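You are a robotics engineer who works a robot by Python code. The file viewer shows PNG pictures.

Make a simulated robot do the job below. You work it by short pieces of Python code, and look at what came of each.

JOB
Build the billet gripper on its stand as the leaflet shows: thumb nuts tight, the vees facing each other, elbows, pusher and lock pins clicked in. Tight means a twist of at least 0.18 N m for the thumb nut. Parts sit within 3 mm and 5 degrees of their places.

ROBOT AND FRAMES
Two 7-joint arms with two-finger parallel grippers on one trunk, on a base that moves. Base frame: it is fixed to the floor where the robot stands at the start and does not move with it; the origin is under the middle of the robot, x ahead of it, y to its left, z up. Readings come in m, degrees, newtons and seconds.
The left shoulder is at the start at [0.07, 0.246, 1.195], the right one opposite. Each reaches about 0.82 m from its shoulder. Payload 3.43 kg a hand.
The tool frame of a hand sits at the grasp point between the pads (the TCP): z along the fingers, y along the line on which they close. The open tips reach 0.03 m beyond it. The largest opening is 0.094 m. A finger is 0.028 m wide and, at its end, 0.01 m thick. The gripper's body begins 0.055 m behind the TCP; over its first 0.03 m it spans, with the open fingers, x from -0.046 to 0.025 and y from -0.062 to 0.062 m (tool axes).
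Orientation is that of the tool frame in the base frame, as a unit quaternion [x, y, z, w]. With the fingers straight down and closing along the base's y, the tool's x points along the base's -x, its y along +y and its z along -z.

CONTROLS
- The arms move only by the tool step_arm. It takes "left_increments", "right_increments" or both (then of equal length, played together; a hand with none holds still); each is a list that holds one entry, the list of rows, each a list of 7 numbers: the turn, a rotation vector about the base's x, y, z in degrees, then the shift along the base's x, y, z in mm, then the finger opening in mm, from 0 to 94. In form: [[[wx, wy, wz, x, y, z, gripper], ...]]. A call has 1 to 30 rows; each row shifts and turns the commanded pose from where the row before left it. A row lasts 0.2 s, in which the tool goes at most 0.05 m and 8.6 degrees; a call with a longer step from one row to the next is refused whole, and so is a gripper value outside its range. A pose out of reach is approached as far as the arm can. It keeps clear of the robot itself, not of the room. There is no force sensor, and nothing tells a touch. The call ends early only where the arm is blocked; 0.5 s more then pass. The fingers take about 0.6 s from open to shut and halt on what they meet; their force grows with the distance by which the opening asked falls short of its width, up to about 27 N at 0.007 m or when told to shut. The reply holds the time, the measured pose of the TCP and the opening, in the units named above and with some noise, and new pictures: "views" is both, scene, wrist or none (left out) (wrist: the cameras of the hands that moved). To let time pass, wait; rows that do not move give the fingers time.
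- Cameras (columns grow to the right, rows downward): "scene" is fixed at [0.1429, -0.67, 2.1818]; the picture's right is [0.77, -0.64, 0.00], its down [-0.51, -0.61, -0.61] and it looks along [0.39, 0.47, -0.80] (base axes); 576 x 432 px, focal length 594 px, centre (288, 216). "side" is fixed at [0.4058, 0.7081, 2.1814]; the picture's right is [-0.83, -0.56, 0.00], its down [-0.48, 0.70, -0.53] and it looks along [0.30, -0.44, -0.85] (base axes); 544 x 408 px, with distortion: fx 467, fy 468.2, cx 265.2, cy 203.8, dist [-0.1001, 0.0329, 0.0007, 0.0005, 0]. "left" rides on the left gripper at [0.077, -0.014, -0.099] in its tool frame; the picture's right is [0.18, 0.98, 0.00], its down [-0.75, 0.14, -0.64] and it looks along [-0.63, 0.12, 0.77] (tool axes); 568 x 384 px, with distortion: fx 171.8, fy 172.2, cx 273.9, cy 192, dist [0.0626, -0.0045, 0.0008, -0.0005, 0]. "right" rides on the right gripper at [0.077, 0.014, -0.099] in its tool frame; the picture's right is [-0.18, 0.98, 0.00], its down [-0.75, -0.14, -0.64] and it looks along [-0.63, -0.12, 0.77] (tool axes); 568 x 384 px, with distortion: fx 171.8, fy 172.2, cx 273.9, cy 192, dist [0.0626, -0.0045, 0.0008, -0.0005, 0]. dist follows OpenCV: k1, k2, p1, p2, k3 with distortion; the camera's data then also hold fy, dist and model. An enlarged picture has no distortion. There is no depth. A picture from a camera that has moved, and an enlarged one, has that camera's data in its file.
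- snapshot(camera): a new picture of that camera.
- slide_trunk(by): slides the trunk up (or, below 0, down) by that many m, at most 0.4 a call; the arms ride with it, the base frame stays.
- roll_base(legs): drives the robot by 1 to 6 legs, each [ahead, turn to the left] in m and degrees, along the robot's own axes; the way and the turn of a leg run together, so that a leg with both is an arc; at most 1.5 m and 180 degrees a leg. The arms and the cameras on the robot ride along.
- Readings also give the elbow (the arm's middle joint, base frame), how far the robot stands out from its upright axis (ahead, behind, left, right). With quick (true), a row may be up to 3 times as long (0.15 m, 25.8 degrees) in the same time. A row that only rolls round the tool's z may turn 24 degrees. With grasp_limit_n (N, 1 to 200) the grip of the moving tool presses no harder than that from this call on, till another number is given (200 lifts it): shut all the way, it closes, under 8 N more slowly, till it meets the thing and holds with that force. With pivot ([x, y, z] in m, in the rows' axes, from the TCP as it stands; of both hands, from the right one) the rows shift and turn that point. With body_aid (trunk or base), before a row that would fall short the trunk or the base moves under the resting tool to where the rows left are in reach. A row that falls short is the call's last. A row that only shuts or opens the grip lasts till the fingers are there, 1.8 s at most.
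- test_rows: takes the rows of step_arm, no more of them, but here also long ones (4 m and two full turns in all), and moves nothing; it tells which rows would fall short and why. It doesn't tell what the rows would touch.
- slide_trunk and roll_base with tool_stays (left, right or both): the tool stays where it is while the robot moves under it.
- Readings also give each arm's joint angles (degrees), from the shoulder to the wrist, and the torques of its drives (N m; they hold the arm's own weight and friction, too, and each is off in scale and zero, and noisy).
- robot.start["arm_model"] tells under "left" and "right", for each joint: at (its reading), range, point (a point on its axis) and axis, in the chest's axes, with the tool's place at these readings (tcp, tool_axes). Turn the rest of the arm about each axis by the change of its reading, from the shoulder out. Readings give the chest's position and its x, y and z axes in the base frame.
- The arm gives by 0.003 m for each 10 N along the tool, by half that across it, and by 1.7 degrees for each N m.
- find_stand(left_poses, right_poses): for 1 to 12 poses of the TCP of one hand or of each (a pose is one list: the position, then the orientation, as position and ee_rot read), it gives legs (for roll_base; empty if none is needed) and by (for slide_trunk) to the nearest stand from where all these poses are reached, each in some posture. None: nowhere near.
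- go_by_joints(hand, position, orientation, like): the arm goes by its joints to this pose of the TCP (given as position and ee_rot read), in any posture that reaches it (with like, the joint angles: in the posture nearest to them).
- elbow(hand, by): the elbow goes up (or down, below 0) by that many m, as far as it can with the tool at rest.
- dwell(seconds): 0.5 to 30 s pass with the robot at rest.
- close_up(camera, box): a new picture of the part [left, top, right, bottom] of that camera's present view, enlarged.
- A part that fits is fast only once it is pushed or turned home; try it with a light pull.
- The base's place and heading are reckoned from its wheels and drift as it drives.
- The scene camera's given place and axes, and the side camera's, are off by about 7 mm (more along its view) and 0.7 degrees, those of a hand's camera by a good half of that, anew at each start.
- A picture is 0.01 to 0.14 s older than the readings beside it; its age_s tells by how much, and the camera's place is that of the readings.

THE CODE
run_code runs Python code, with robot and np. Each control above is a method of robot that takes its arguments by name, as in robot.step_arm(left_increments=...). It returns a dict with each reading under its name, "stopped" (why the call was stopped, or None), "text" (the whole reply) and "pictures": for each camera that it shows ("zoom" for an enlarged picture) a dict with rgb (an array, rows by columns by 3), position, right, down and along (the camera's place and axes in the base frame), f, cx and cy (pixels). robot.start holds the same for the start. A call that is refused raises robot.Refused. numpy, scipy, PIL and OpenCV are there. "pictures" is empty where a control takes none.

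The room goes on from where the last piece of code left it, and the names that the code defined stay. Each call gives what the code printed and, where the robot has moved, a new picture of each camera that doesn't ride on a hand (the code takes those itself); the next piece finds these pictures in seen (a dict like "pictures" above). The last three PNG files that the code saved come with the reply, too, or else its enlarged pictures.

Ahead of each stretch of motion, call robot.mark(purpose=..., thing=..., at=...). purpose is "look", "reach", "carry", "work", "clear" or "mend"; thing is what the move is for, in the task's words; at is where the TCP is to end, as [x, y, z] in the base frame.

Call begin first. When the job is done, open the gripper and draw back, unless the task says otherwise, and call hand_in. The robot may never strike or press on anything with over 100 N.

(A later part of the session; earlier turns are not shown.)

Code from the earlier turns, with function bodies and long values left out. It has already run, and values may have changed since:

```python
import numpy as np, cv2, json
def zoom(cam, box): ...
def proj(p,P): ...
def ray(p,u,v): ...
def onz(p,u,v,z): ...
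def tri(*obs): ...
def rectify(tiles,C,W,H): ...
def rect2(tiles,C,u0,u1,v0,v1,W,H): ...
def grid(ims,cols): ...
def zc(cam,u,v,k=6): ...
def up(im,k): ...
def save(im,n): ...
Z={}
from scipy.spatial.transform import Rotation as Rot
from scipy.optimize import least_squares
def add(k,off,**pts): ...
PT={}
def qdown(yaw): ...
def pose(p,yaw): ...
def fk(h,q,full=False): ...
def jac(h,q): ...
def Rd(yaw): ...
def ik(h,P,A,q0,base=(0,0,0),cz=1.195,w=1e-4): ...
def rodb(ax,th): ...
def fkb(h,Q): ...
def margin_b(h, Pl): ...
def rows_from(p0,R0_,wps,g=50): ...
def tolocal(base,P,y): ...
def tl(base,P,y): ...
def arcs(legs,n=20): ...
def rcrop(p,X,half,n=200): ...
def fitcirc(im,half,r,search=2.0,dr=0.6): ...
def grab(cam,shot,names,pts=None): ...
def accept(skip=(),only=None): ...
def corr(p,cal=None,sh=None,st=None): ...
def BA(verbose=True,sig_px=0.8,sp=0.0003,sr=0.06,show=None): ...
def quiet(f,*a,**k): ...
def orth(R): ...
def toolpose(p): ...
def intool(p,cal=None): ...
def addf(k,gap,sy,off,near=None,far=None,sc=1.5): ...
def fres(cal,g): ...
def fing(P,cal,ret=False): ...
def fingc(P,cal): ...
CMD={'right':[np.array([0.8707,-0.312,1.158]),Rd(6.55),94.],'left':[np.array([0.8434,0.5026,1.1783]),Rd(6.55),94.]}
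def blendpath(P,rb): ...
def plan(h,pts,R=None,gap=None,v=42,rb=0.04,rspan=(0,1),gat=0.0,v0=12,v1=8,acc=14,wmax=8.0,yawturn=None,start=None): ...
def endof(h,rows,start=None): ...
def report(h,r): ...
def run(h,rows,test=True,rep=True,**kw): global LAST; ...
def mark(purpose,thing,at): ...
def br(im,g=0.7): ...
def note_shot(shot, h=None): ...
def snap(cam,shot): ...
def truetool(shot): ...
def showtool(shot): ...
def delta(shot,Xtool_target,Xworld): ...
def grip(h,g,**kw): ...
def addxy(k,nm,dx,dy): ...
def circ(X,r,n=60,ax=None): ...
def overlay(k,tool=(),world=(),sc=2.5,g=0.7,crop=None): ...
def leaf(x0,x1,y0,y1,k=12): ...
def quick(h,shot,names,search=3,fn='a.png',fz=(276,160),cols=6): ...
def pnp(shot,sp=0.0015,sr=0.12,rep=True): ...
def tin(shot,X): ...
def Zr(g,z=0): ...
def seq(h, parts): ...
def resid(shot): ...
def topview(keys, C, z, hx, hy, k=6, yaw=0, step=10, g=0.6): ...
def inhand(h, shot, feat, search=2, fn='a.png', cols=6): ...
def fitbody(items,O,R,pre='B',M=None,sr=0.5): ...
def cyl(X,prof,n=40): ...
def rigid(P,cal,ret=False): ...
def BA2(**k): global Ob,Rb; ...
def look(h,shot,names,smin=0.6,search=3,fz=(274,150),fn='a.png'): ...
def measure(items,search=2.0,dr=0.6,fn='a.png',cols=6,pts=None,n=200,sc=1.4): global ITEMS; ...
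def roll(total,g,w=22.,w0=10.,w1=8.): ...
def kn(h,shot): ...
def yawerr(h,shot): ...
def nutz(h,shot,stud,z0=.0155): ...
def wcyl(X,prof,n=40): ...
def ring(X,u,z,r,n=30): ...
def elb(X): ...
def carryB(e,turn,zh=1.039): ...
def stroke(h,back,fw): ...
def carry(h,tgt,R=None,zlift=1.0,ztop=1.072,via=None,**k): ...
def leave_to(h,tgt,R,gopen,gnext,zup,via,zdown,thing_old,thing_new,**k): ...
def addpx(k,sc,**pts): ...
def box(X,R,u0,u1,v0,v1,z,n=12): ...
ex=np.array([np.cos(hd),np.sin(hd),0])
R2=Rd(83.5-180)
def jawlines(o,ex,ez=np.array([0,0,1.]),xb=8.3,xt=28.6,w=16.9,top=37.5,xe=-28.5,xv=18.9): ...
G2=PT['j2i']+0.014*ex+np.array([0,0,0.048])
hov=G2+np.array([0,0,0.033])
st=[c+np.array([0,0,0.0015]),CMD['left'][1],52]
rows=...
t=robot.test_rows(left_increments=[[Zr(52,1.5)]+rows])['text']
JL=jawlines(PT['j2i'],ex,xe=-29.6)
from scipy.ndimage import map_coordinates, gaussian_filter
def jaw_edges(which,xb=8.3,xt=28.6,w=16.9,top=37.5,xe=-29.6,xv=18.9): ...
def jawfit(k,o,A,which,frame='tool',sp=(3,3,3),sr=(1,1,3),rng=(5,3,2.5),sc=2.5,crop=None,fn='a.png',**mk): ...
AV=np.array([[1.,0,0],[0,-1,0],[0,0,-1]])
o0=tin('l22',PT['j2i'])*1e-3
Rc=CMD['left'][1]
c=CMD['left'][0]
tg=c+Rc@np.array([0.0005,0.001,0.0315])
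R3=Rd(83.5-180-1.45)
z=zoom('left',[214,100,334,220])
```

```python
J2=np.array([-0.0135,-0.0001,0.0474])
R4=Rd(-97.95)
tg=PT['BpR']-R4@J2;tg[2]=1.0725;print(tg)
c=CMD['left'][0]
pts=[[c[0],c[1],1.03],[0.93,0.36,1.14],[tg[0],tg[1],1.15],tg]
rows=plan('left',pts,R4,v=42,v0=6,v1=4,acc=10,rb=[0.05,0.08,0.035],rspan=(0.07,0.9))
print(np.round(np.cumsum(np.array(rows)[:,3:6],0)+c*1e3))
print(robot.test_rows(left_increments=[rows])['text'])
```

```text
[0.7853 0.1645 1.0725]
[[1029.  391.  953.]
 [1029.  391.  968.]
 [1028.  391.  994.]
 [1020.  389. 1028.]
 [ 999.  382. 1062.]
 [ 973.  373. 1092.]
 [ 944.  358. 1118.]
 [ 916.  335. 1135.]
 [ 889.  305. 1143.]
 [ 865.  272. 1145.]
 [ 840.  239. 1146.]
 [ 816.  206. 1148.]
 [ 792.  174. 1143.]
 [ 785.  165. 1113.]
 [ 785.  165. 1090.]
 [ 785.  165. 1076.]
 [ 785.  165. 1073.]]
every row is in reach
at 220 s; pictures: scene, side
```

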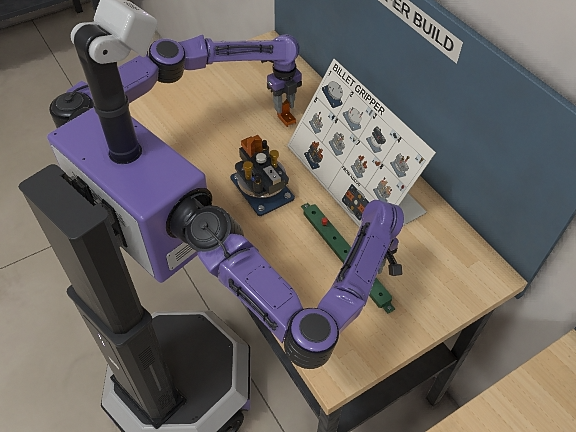

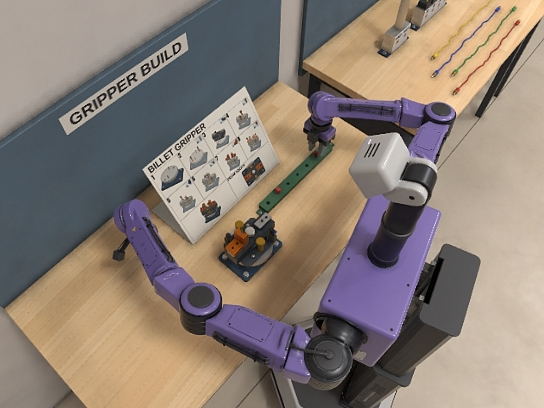

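```python
mark('carry','jaw 2',[tg[0],tg[1],1.0585])
run('left',rows)
look('left','l24',['pushT','nutA','nutB','elbF','elbN','boltLN','boltLF','boltRN','boltRF'],fn='b.png')
z=zoom('left',[214,100,334,220]);z['cam']='left';z['shot']='l24';Z['l24_g']=z
o1,A1=jawfit('l24_g',J2,AV,['back','vtP','vtM','vbP','vbM','vP','vM','end'],sr=(.3,.3,1),rng=(4,3,2.5))
save(up(br(Z['l24']['rgb'],0.7),2.5),'c.png')
```

```text
t=224.0 left cmd [ 785.3  164.5 1072.5] meas-cmd [-1.3 -2.3 -2. ] rot [ 0.08 -0.09 -0.08] gap 33.3 stopped None
   q [117.7, 6.0, 76.2, 96.3, -35.6, -92.6, 7.2] tau [14.76, 2.96, 7.76, -3.42, -0.12, -0.02, -0.12] chest z 1.1911
used ['pushT', 'nutA', 'nutB', 'elbF', 'elbN']
res [-0.2 -0.4  1.3  1.5 -2.2  0.7  0.9 -1.8 -0.1 -0.3] sd [0.37 0.36 0.38]
l24 true [ 784.    163.3  1070.52] true-cmd [-1.32 -1.23 -1.98] true-read [-0.    1.1   0.02] rot-cmd [-0.13 -0.06  0.1 ]
{'back': 0.4, 'vtP': -1.3, 'vtM': -0.6, 'vbP': 0.0, 'vbM': -0.5, 'vP': -0.3, 'vM': 0.1, 'end': 0.0}
o [-13.76  -0.56  47.62] rot [0.05 0.61 0.87] sd [0.21 0.25 0.33 0.2  0.12 0.45]
at 224 s; pictures: scene, side, b.png, a.png, c.png
```

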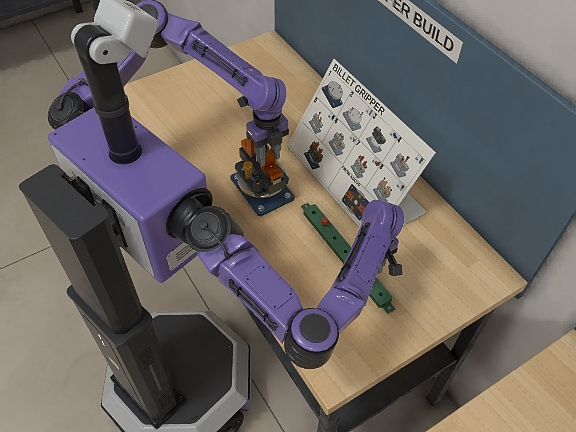

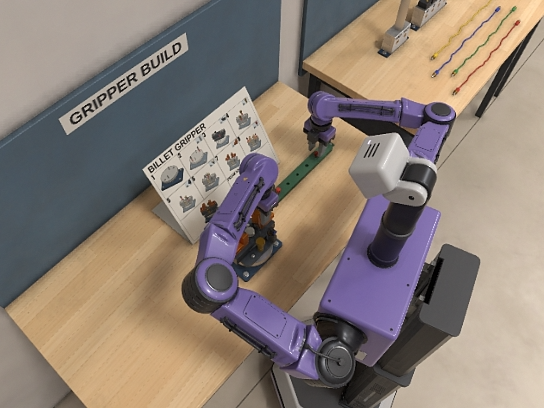

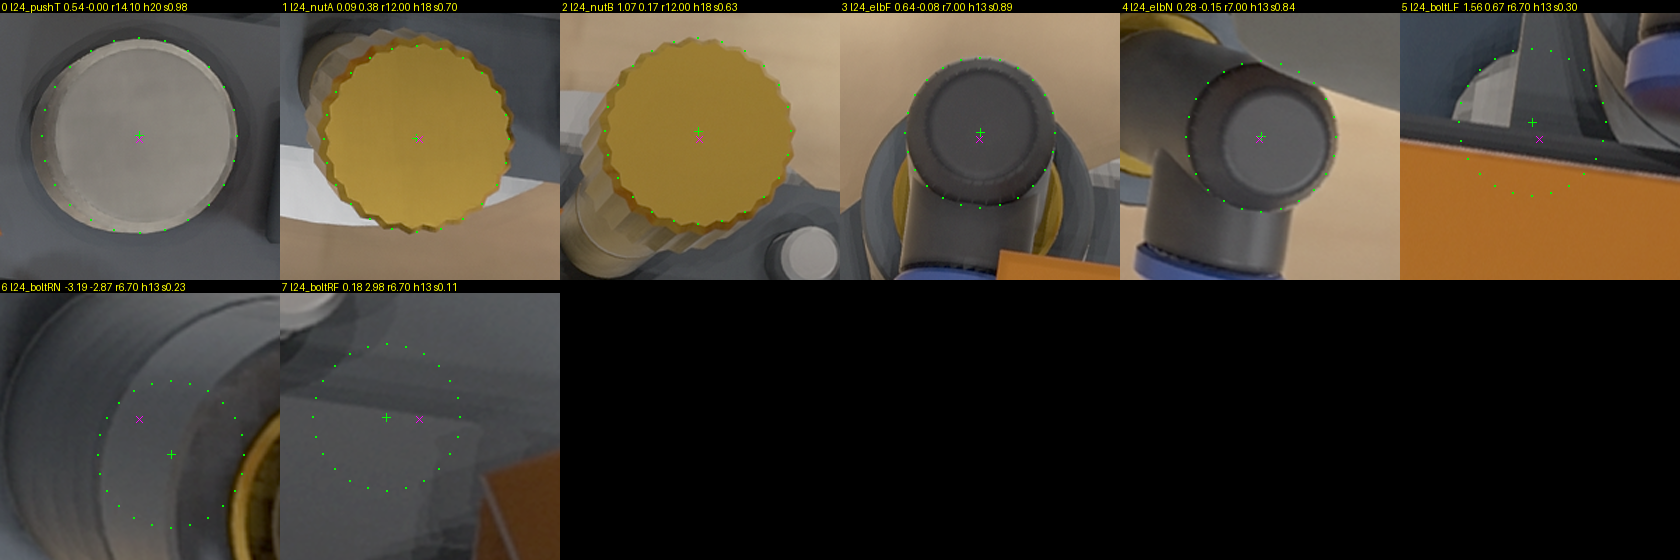

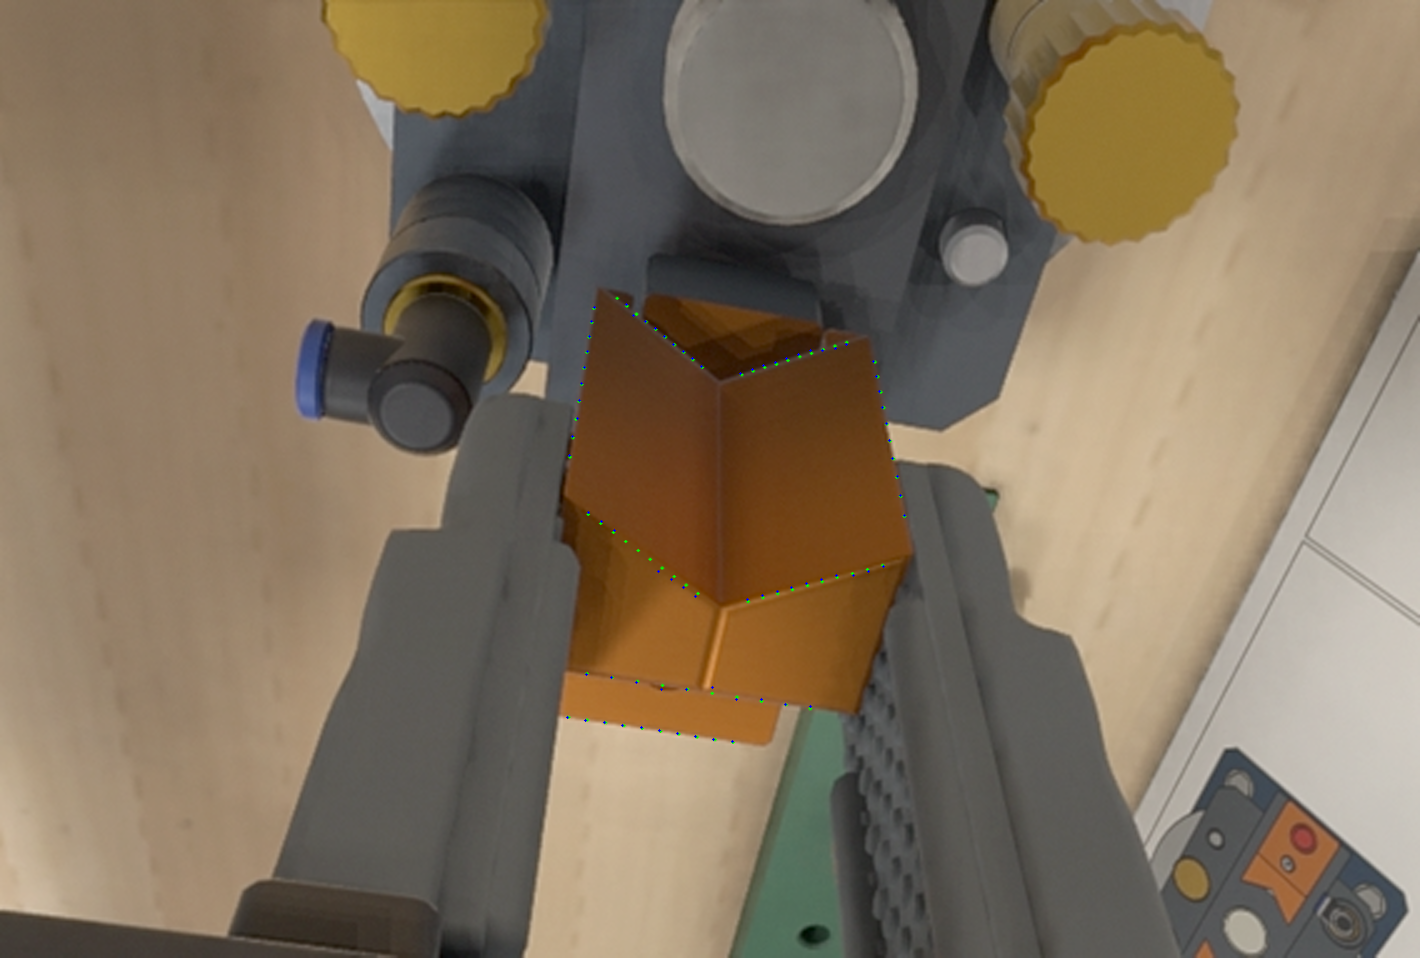

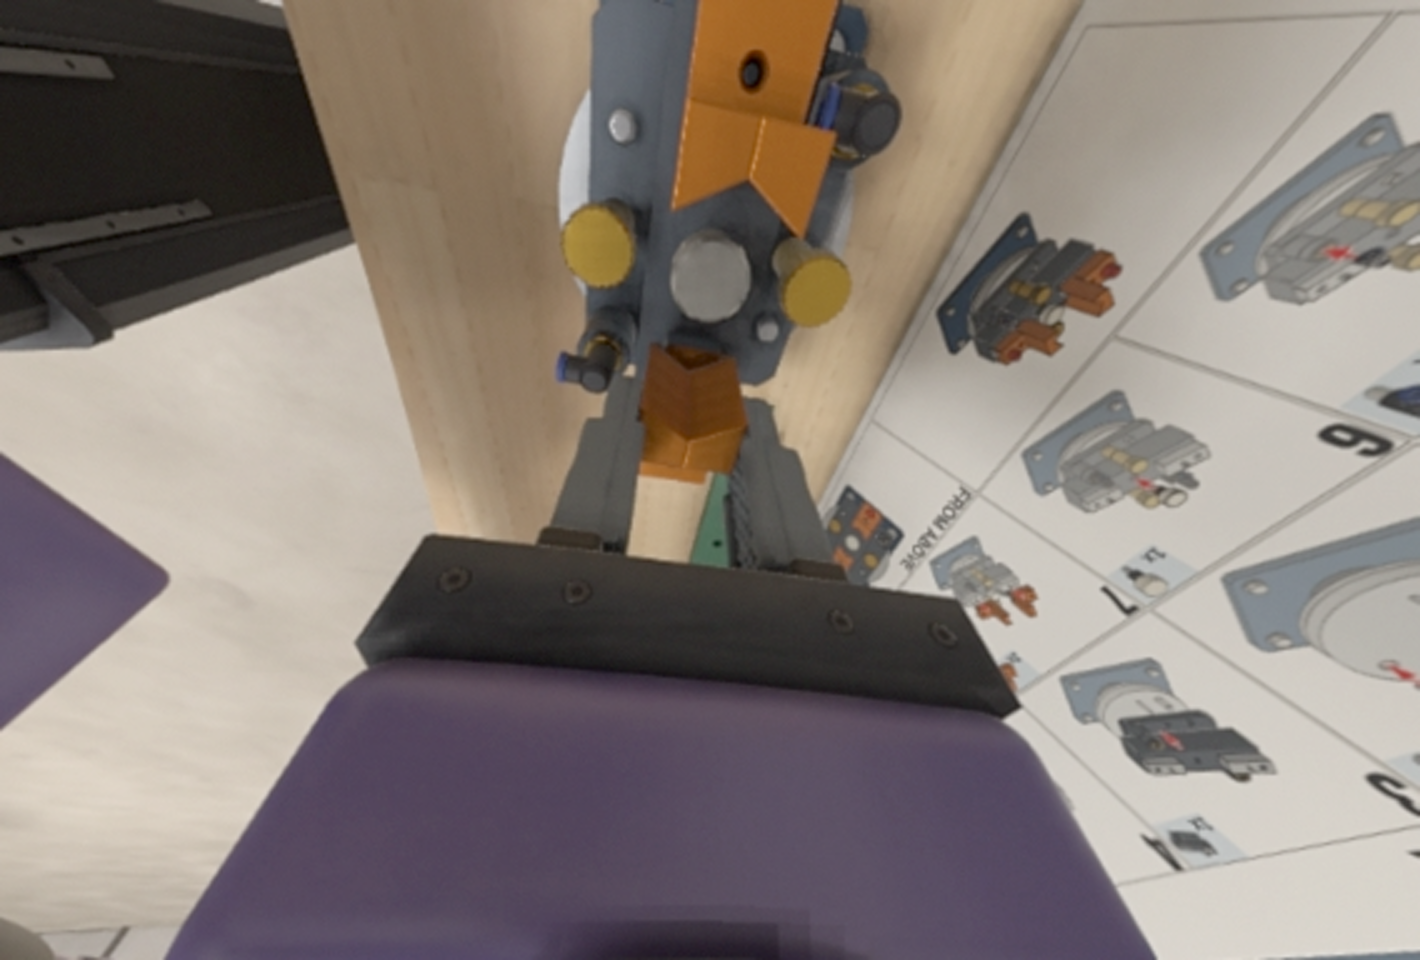

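```python
P,A=truetool('l24')
print('delta',np.round(delta('l24',[-0.0136,-0.0002,0.0475],PT['BpR'])*1e3,2), 'tool',np.round(tin('l24',PT['BpR']),2))
z=zoom('left',[255,10,355,110]);z['cam']='left';z['shot']='l24';Z['l24_h']=z
yb=np.radians(-97.95);e1=np.array([np.cos(yb),np.sin(yb),0]);A_j1=np.stack([e1,np.cross([0,0,1],e1),[0,0,1]],1)
oj1=np.array([*PT['BpL'][:2],1.0111])
oo,AA=jawfit('l24_h',oj1,A_j1,['back','tsP','tsM','vtP','vtM','hi'],frame='world',sr=(.1,.1,1),sp=(2,2,1),rng=(5,3,2.5),fn='a.png')
print('jaw1 - expected',np.round((oo-oj1)*1e3,2))
z=zc('scene',262,160);z['cam']='scene';z['shot']='sc24';Z['sc24']=z
JW=[ (P[None]+(A@C.T).T) for C in jawlines(np.array([-0.0136,-0.0002,0.0475]),np.array([1.,0,0]),np.array([0,0,-1.]),xe=-29.6)]
save(overlay('sc24',world=JW+jawlines(oj1,e1,xe=-29.6),sc=3),'b.png')
```

```text
delta [  1.36   1.43 -17.17] tool [-11.97   0.93  64.67]
{'back': -1.2, 'tsP': 0.4, 'tsM': 0.3, 'vtP': 0.1, 'vtM': 0.4, 'hi': 0.1}
o [ 798.04  254.11 1010.62] rot [ 0.26  0.43 -0.35] sd [0.07 0.05 0.25 0.11 0.16 0.18]
jaw1 - expected [ 0.31 -0.17 -0.48]
at 224 s; pictures: a.png, b.png
```

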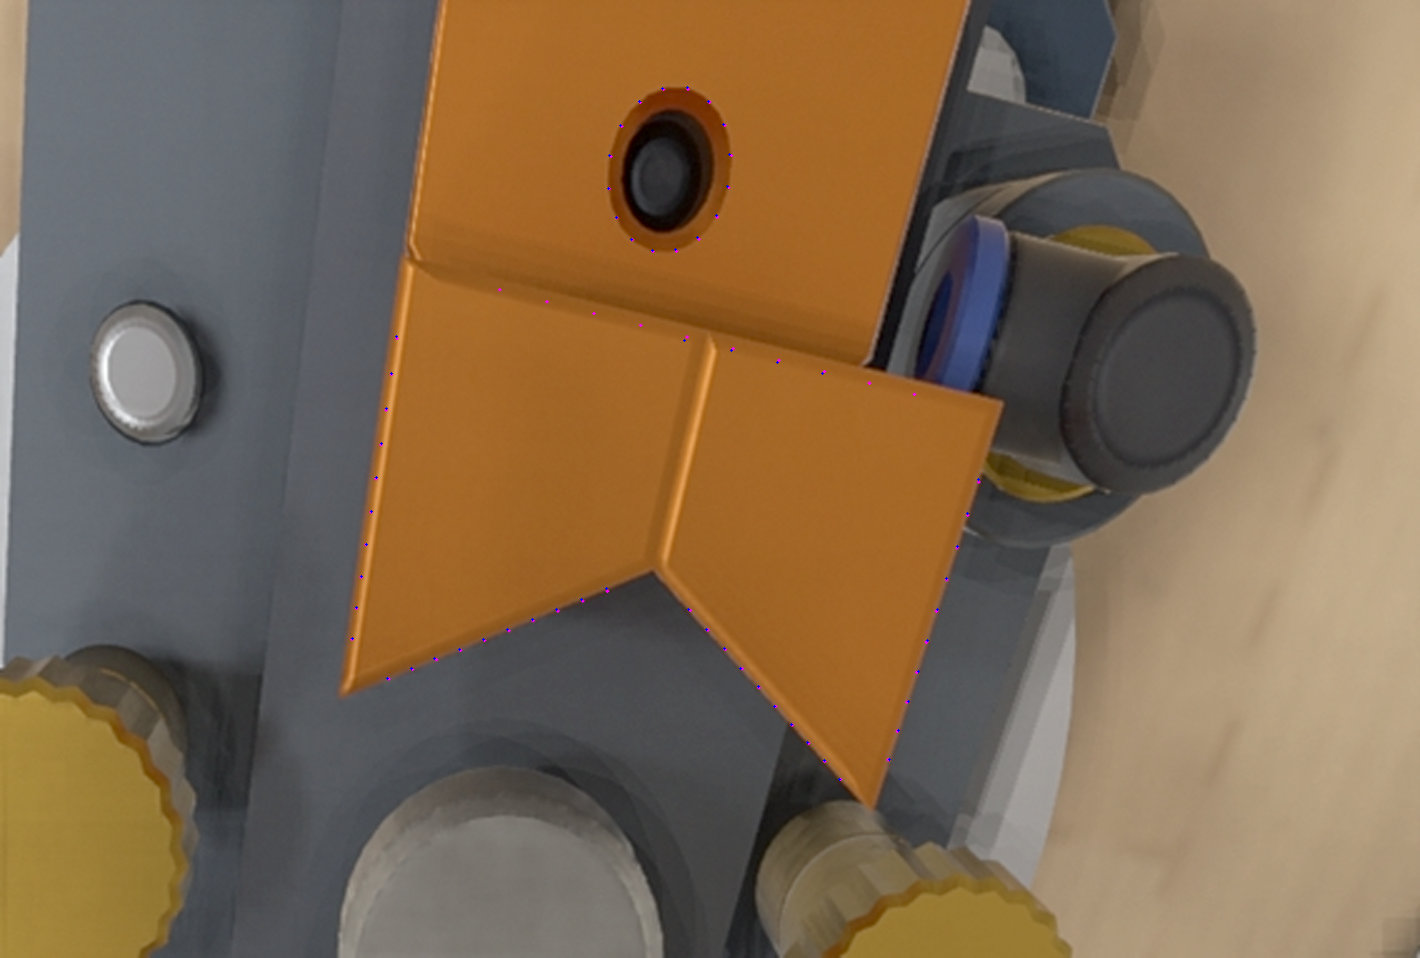

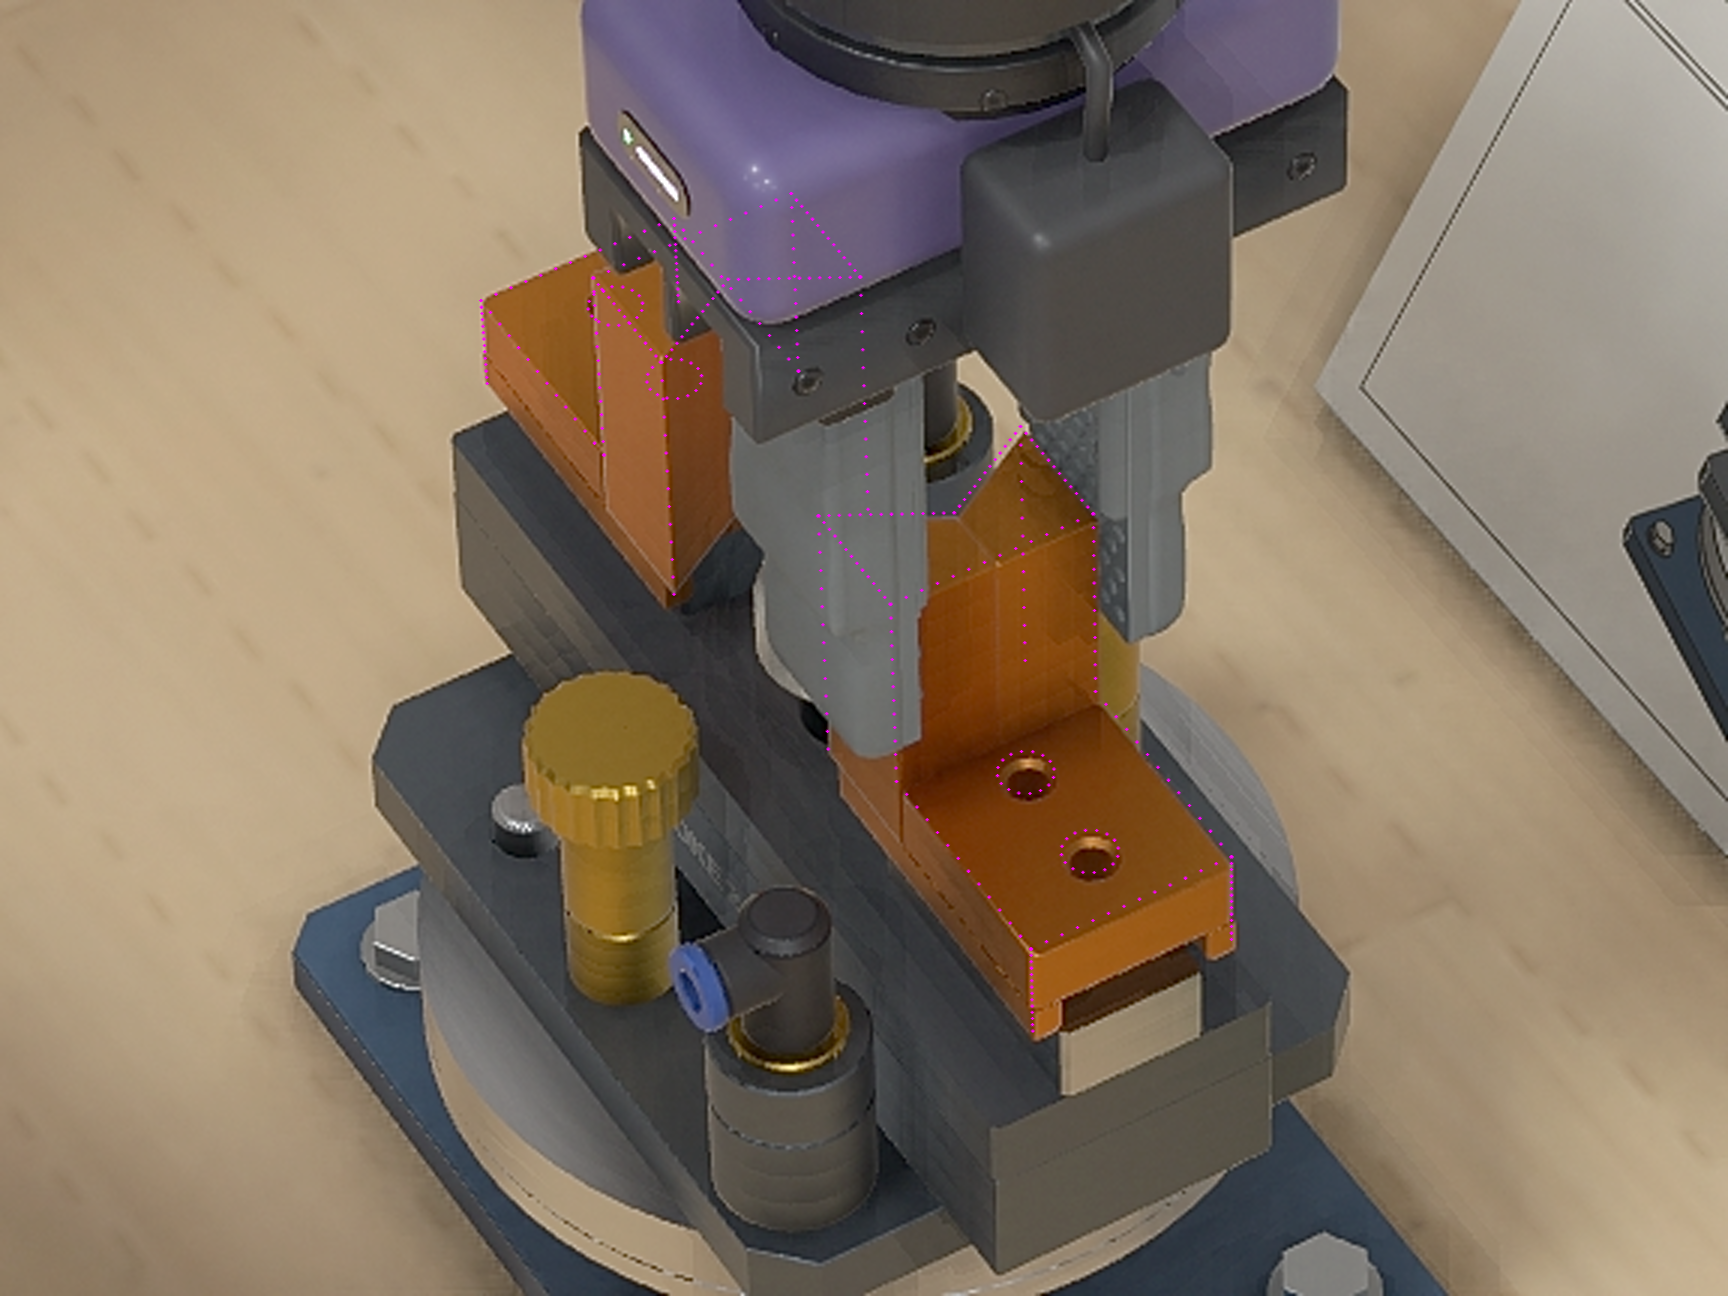

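```python
c=CMD['left'][0]
run('left',[[0,0,0,1.4,1.45,-2.0,0],Zr(0)])
look('left','l25',['pushT','nutA','nutB','elbF','elbN'],fn='b.png')
print('delta',np.round(delta('l25',[-0.0136,-0.0002,0.0475],PT['BpR'])*1e3,2), 'tool',np.round(tin('l25',PT['BpR']),2))
z=zoom('left',[255,10,355,110]);z['cam']='left';z['shot']='l25';Z['l25_h']=z
oo,AA=jawfit('l25_h',oj1,A_j1,['back','tsP','tsM','vtP','vtM','hi'],frame='world',sr=(.1,.1,1),sp=(2,2,1),rng=(5,3,2.5),fn=None)
print('jaw1 - expected',np.round((oo-oj1)*1e3,2))
```

```text
t=224.7 left cmd [ 786.7  166.  1070.5] meas-cmd [ 0.6 -1.4 -1.2] rot [ 0.08 -0.09 -0.08] gap 33.3 stopped None
   q [117.4, 6.2, 76.0, 96.2, -35.8, -92.5, 6.8] tau [15.39, 4.14, 8.31, -3.22, -0.15, -0.09, -0.04] chest z 1.1911
used ['pushT', 'nutA', 'nutB', 'elbF', 'elbN']
res [-0.3 -0.5  1.8  1.8 -2.4  0.6  1.  -1.6 -0.3 -0.3] sd [0.37 0.36 0.39]
l25 true [ 786.22  165.03 1068.92] true-cmd [-0.5  -0.95 -1.58] true-read [-1.08  0.43 -0.38] rot-cmd [-0.01 -0.01  0.12]
delta [ -0.82  -0.4  -15.54] tool [-14.11  -0.96  63.04]
{'back': nan, 'tsP': 0.3, 'tsM': 0.5, 'vtP': 0.4, 'vtM': 0.2, 'hi': 0.2}
o [ 797.98  254.11 1010.88] rot [ 0.27  0.42 -0.24] sd [0.07 0.05 0.25 0.11 0.16 0.19]
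jaw1 - expected [ 0.25 -0.17 -0.22]
at 225 s; pictures: scene, side, b.png
```

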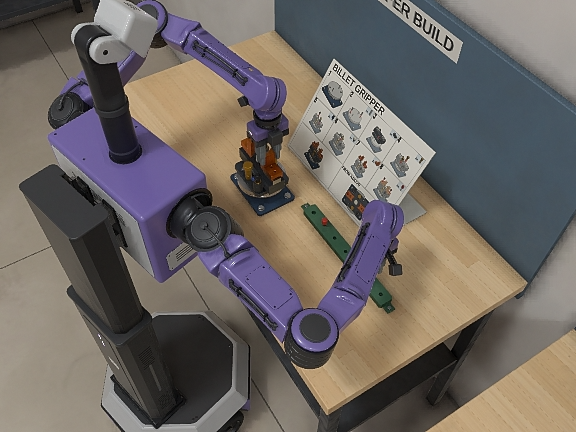

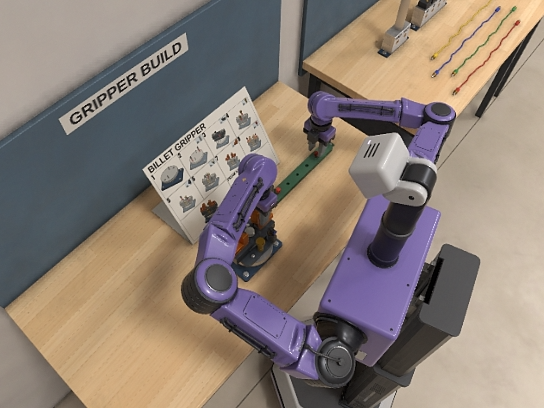

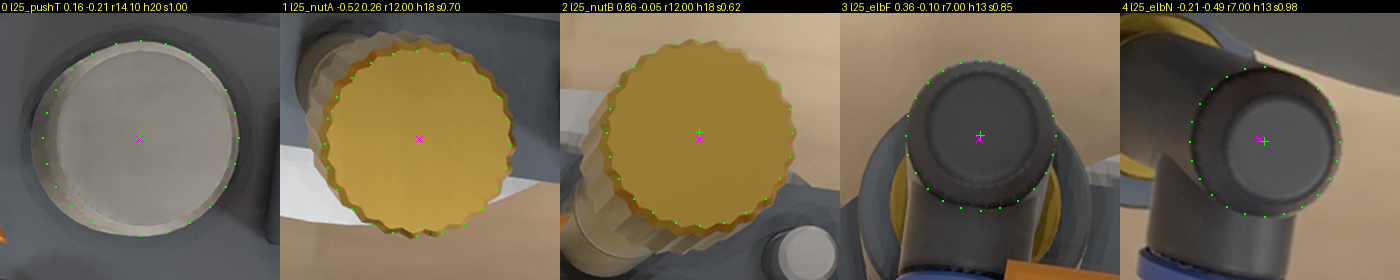

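```python
run('left',[[0,0,0,-0.5,-0.35,-1.8,0],Zr(0,-3.5),Zr(0,-3.5),Zr(0,-3.0)])
look('left','l26',['pushT','nutA','nutB','elbF','elbN'],fn=None)
z=zoom('left',[214,100,334,220]);z['cam']='left';z['shot']='l26';Z['l26_g']=z
o1,A1=jawfit('l26_g',J2,AV,['back','vtP','vtM','vbP','vbM','vP','vM','end'],sr=(.3,.3,1),rng=(4,3,2.5))
P,A=truetool('l26');print('jaw2 world',np.round((P+A@o1)*1e3,2),PT['BpR']*1e3)
z=zc('scene',262,160);z['cam']='scene';z['shot']='sc26';Z['sc26']=z
oj2=np.array([*PT['BpR'][:2],1.0111])
save(overlay('sc26',world=jawlines(oj2,-e1,xe=-29.6)+jawlines(oj1,e1,xe=-29.6),sc=3),'b.png')
```

```text
t=225.9 left cmd [ 786.2  165.6 1058.7] meas-cmd [-0.9 -0.   1.5] rot [-0.01 -0.16 -0.08] gap 33.3 stopped None
   q [116.7, 6.1, 75.2, 96.7, -37.3, -91.1, 6.6] tau [13.67, 2.02, 6.73, -2.32, 0.06, 0.1, -0.04] chest z 1.1914
used ['pushT', 'nutA', 'nutB', 'elbF', 'elbN']
res [-0.2 -0.7  1.4  1.1 -2.3  1.   0.8 -1.4 -0.1 -0.1] sd [0.36 0.34 0.35]
l26 true [ 785.46  165.35 1059.43] true-cmd [-0.76 -0.28  0.73] true-read [ 0.16 -0.25 -0.77] rot-cmd [-0.13 -0.18  0.13]
{'back': 0.4, 'vtP': 0.5, 'vtM': -0.3, 'vbP': 0.2, 'vbM': 0.0, 'vP': -0.1, 'vM': 0.0, 'end': -0.1}
o [-13.86  -0.47  47.74] rot [-0.01  0.5   0.79] sd [0.22 0.23 0.33 0.19 0.12 0.41]
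jaw2 world [ 783.25  151.57 1011.71] [ 783.3519  151.1734 1005.8757]
at 226 s; pictures: scene, side, a.png, b.png
```

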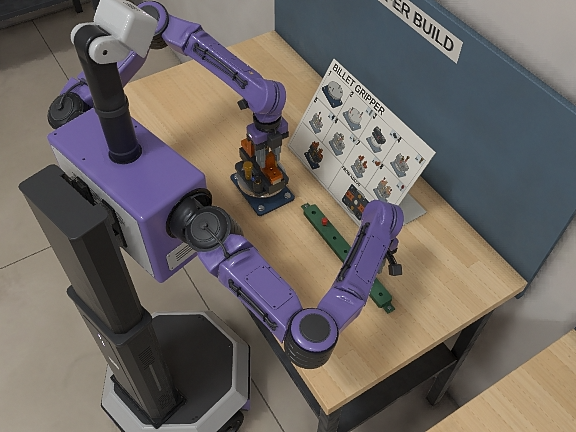

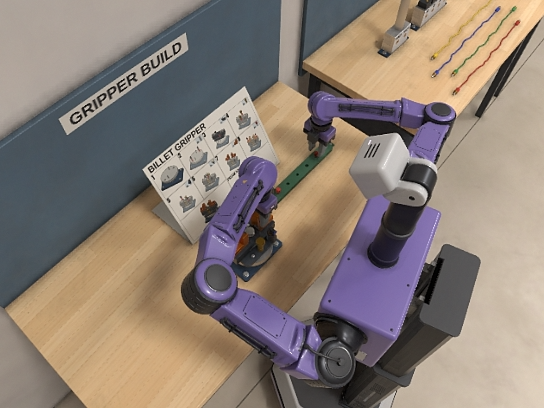

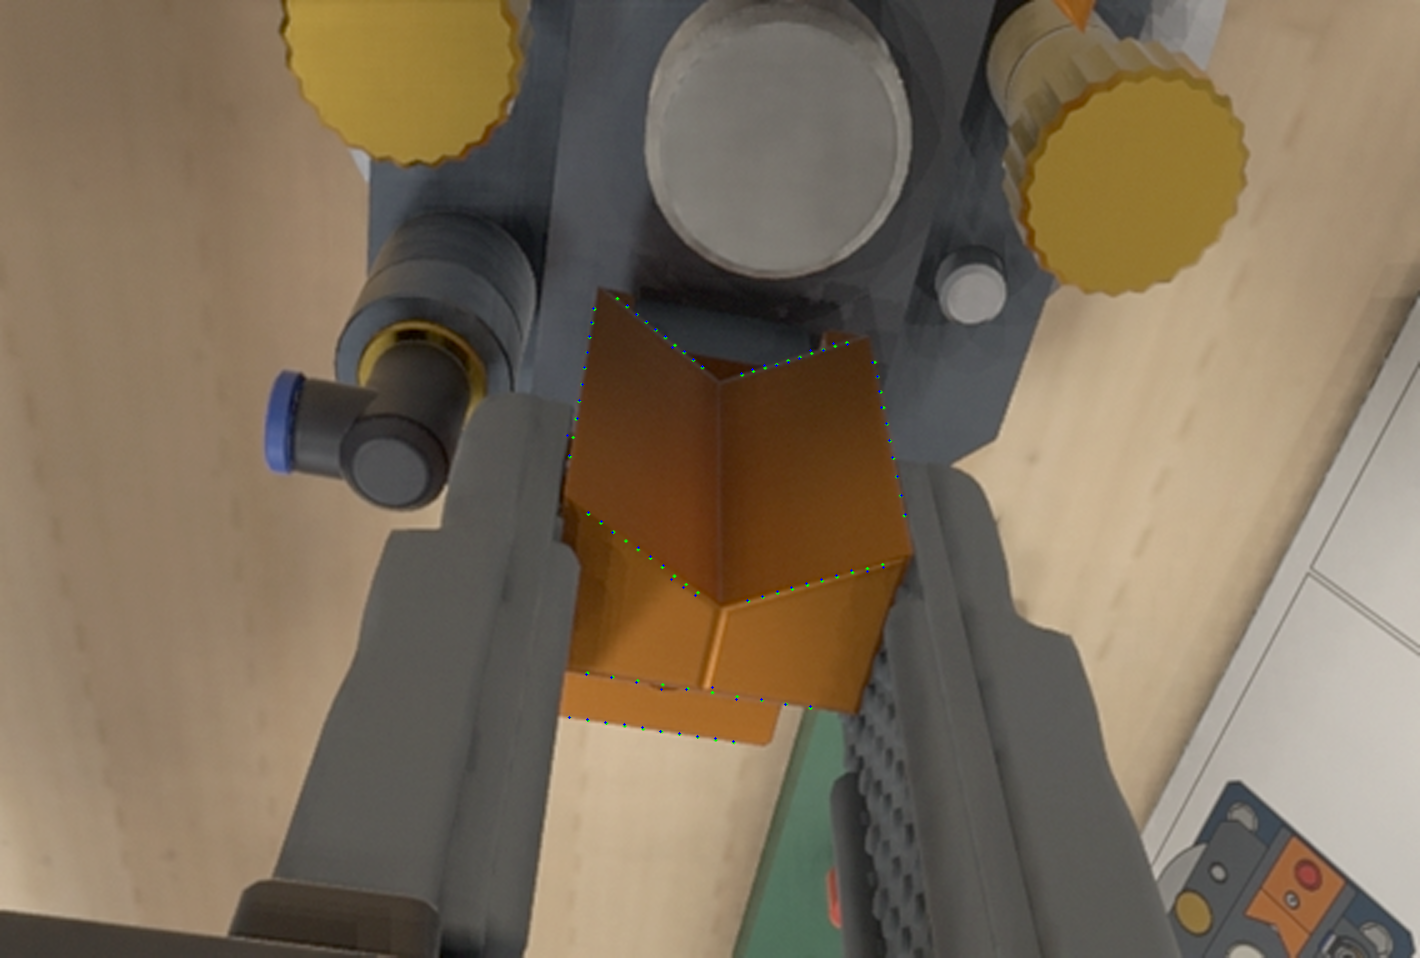

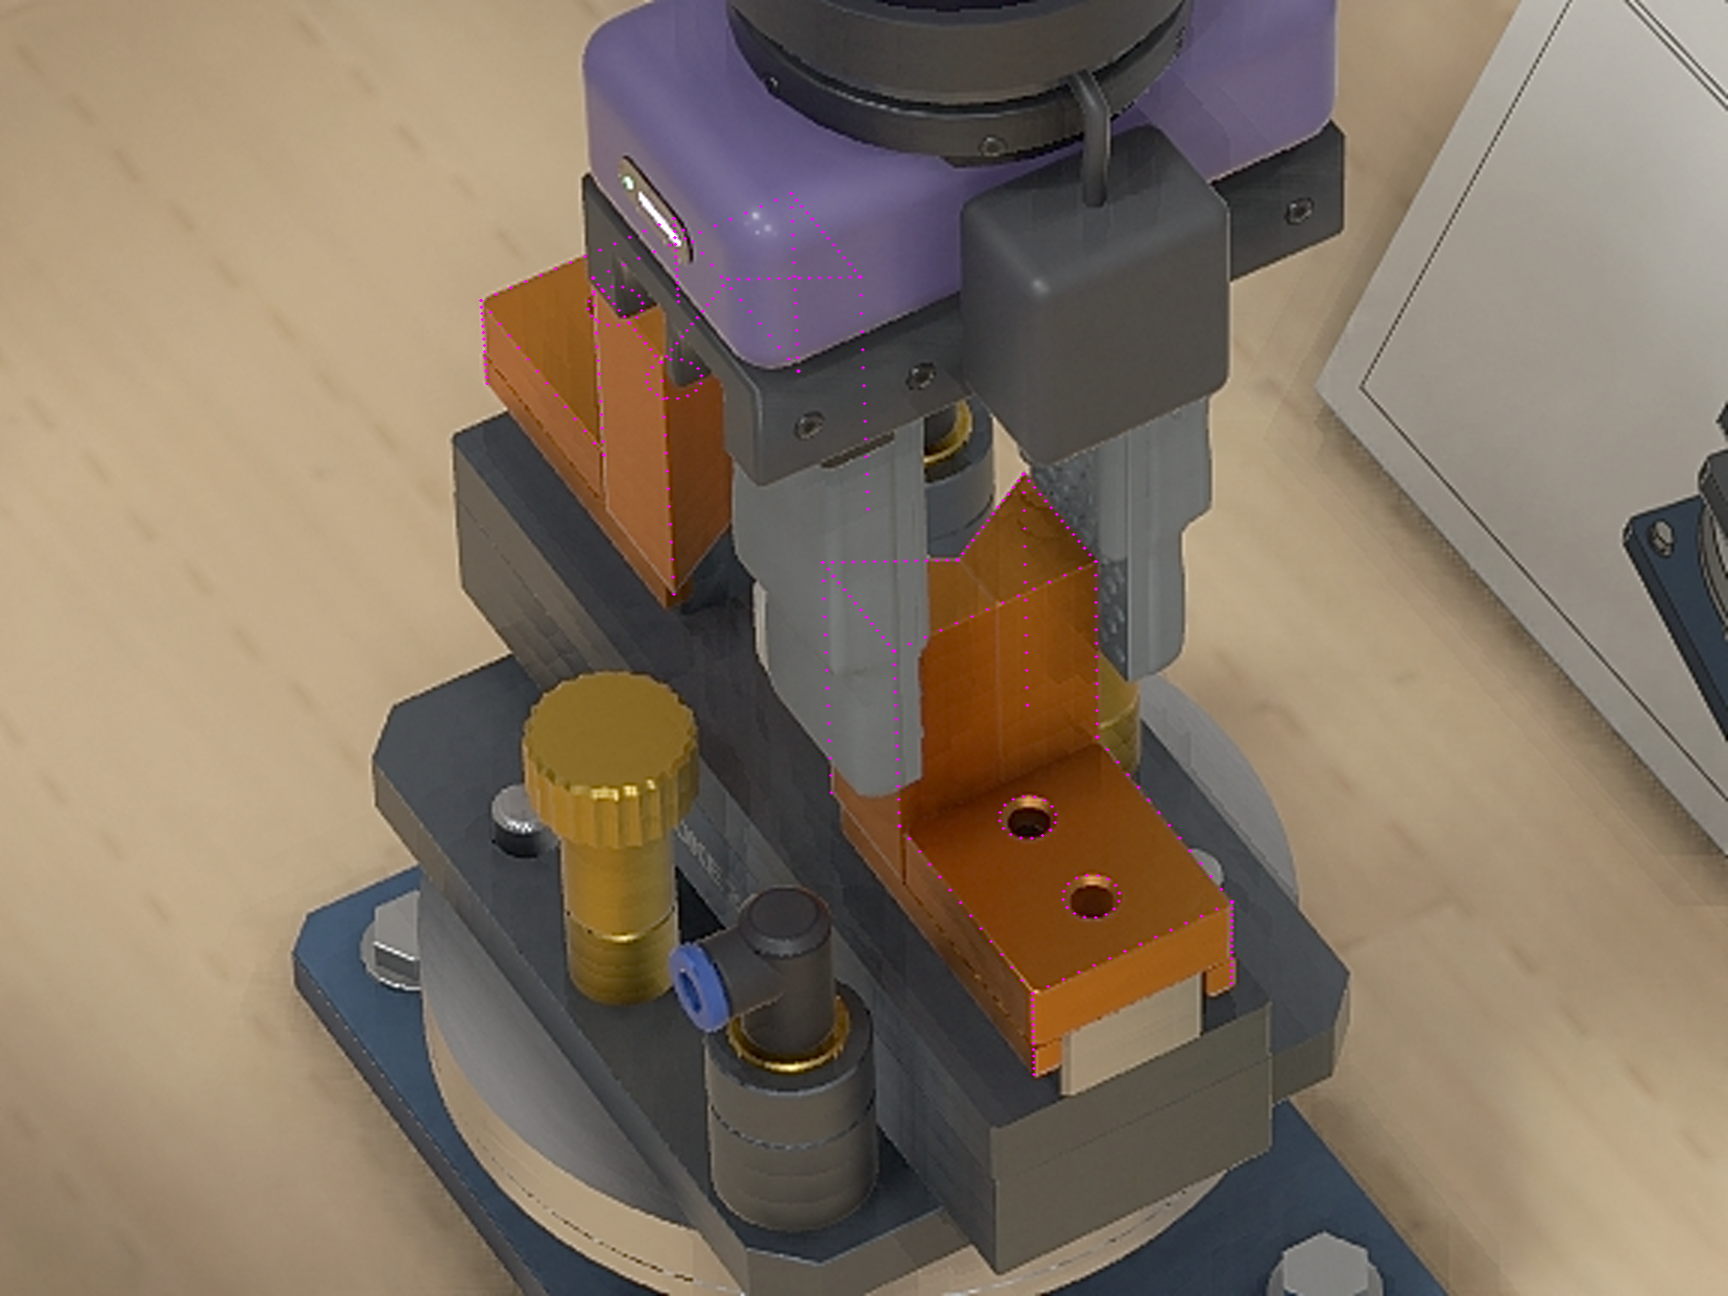

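```python
c=CMD['left'][0];park=np.array([0.74,0.53,1.14])
st=[c+np.array([0,0,0.0015]),CMD['left'][1],52]
rows=plan('left',[[c[0],c[1],1.135],park],None,52,v=44,v0=7,v1=6,acc=10,rb=[0.035],start=st)
print(np.round(np.cumsum(np.array(rows)[:,3:6],0)+st[0]*1e3))
t=robot.test_rows(left_increments=[[Zr(52,1.5)]+rows])['text'];print(t)
assert 'every row' in t
mark('clear','jaw 2',park);run('left',[Zr(52,1.5),Zr(52)]+rows,test=False)
look('right','r53',['red2','scr1','scr2','red1'],fn='b.png')
print(tin('r53',PT['red2']))
z=zc('scene',262,160);z['cam']='scene';z['shot']='sc27';Z['sc27']=z
z2=zc('side',250,238);z2['cam']='side';z2['shot']='sd27';Z['sd27']=z2
W_=jawlines(oj2,-e1,xe=-29.6)+jawlines(oj1,e1,xe=-29.6)
save(grid([overlay('sc27',world=W_,sc=2.2,crop=(200,50,1100,950)),overlay('sd27',world=W_,sc=2.2,crop=(180,0,1000,900))],2),'a.png')
zz=zc('scene',325,222);zz['cam']='scene';zz['shot']='sc28';Z['sc28']=zz
save(grid([up(br(Z['r53_f']['rgb'],0.7),1.6),up(zz['rgb'],1.4)],2),'c.png')
```

```text
[[ 786.  166. 1067.]
 [ 786.  166. 1084.]
 [ 786.  167. 1110.]
 [ 783.  190. 1134.]
 [ 778.  233. 1136.]
 [ 772.  276. 1137.]
 [ 767.  319. 1137.]
 [ 761.  362. 1138.]
 [ 756.  405. 1138.]
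 [ 750.  448. 1139.]
 [ 746.  483. 1139.]
 [ 743.  509. 1140.]
 [ 741.  524. 1140.]
 [ 740.  530. 1140.]]
every row is in reach
t=229.5 left cmd [ 740.  530. 1140.] meas-cmd [-1.2 -1.  -0.9] rot [-0.01 -0.16 -0.08] gap 52.4 stopped None
   q [133.0, 74.6, 69.0, 123.3, -25.0, -125.9, -11.4] tau [10.54, -4.74, 7.32, -2.58, -0.01, -0.19, -0.04] chest z 1.1914
used ['red2', 'scr2']
res [ 0.1 -0.  -0.1  0. ] sd [0.36 0.38 0.4 ]
r53 true [ 804.51 -213.06  956.64] true-cmd [ 0.06 -0.38 -0.3 ] true-read [-0.09  0.14  0.24] rot-cmd [-0.21 -0.04  0.15]
[-0.5687  0.158  37.7069]
at 229 s; pictures: scene, side, b.png, a.png, c.png
```

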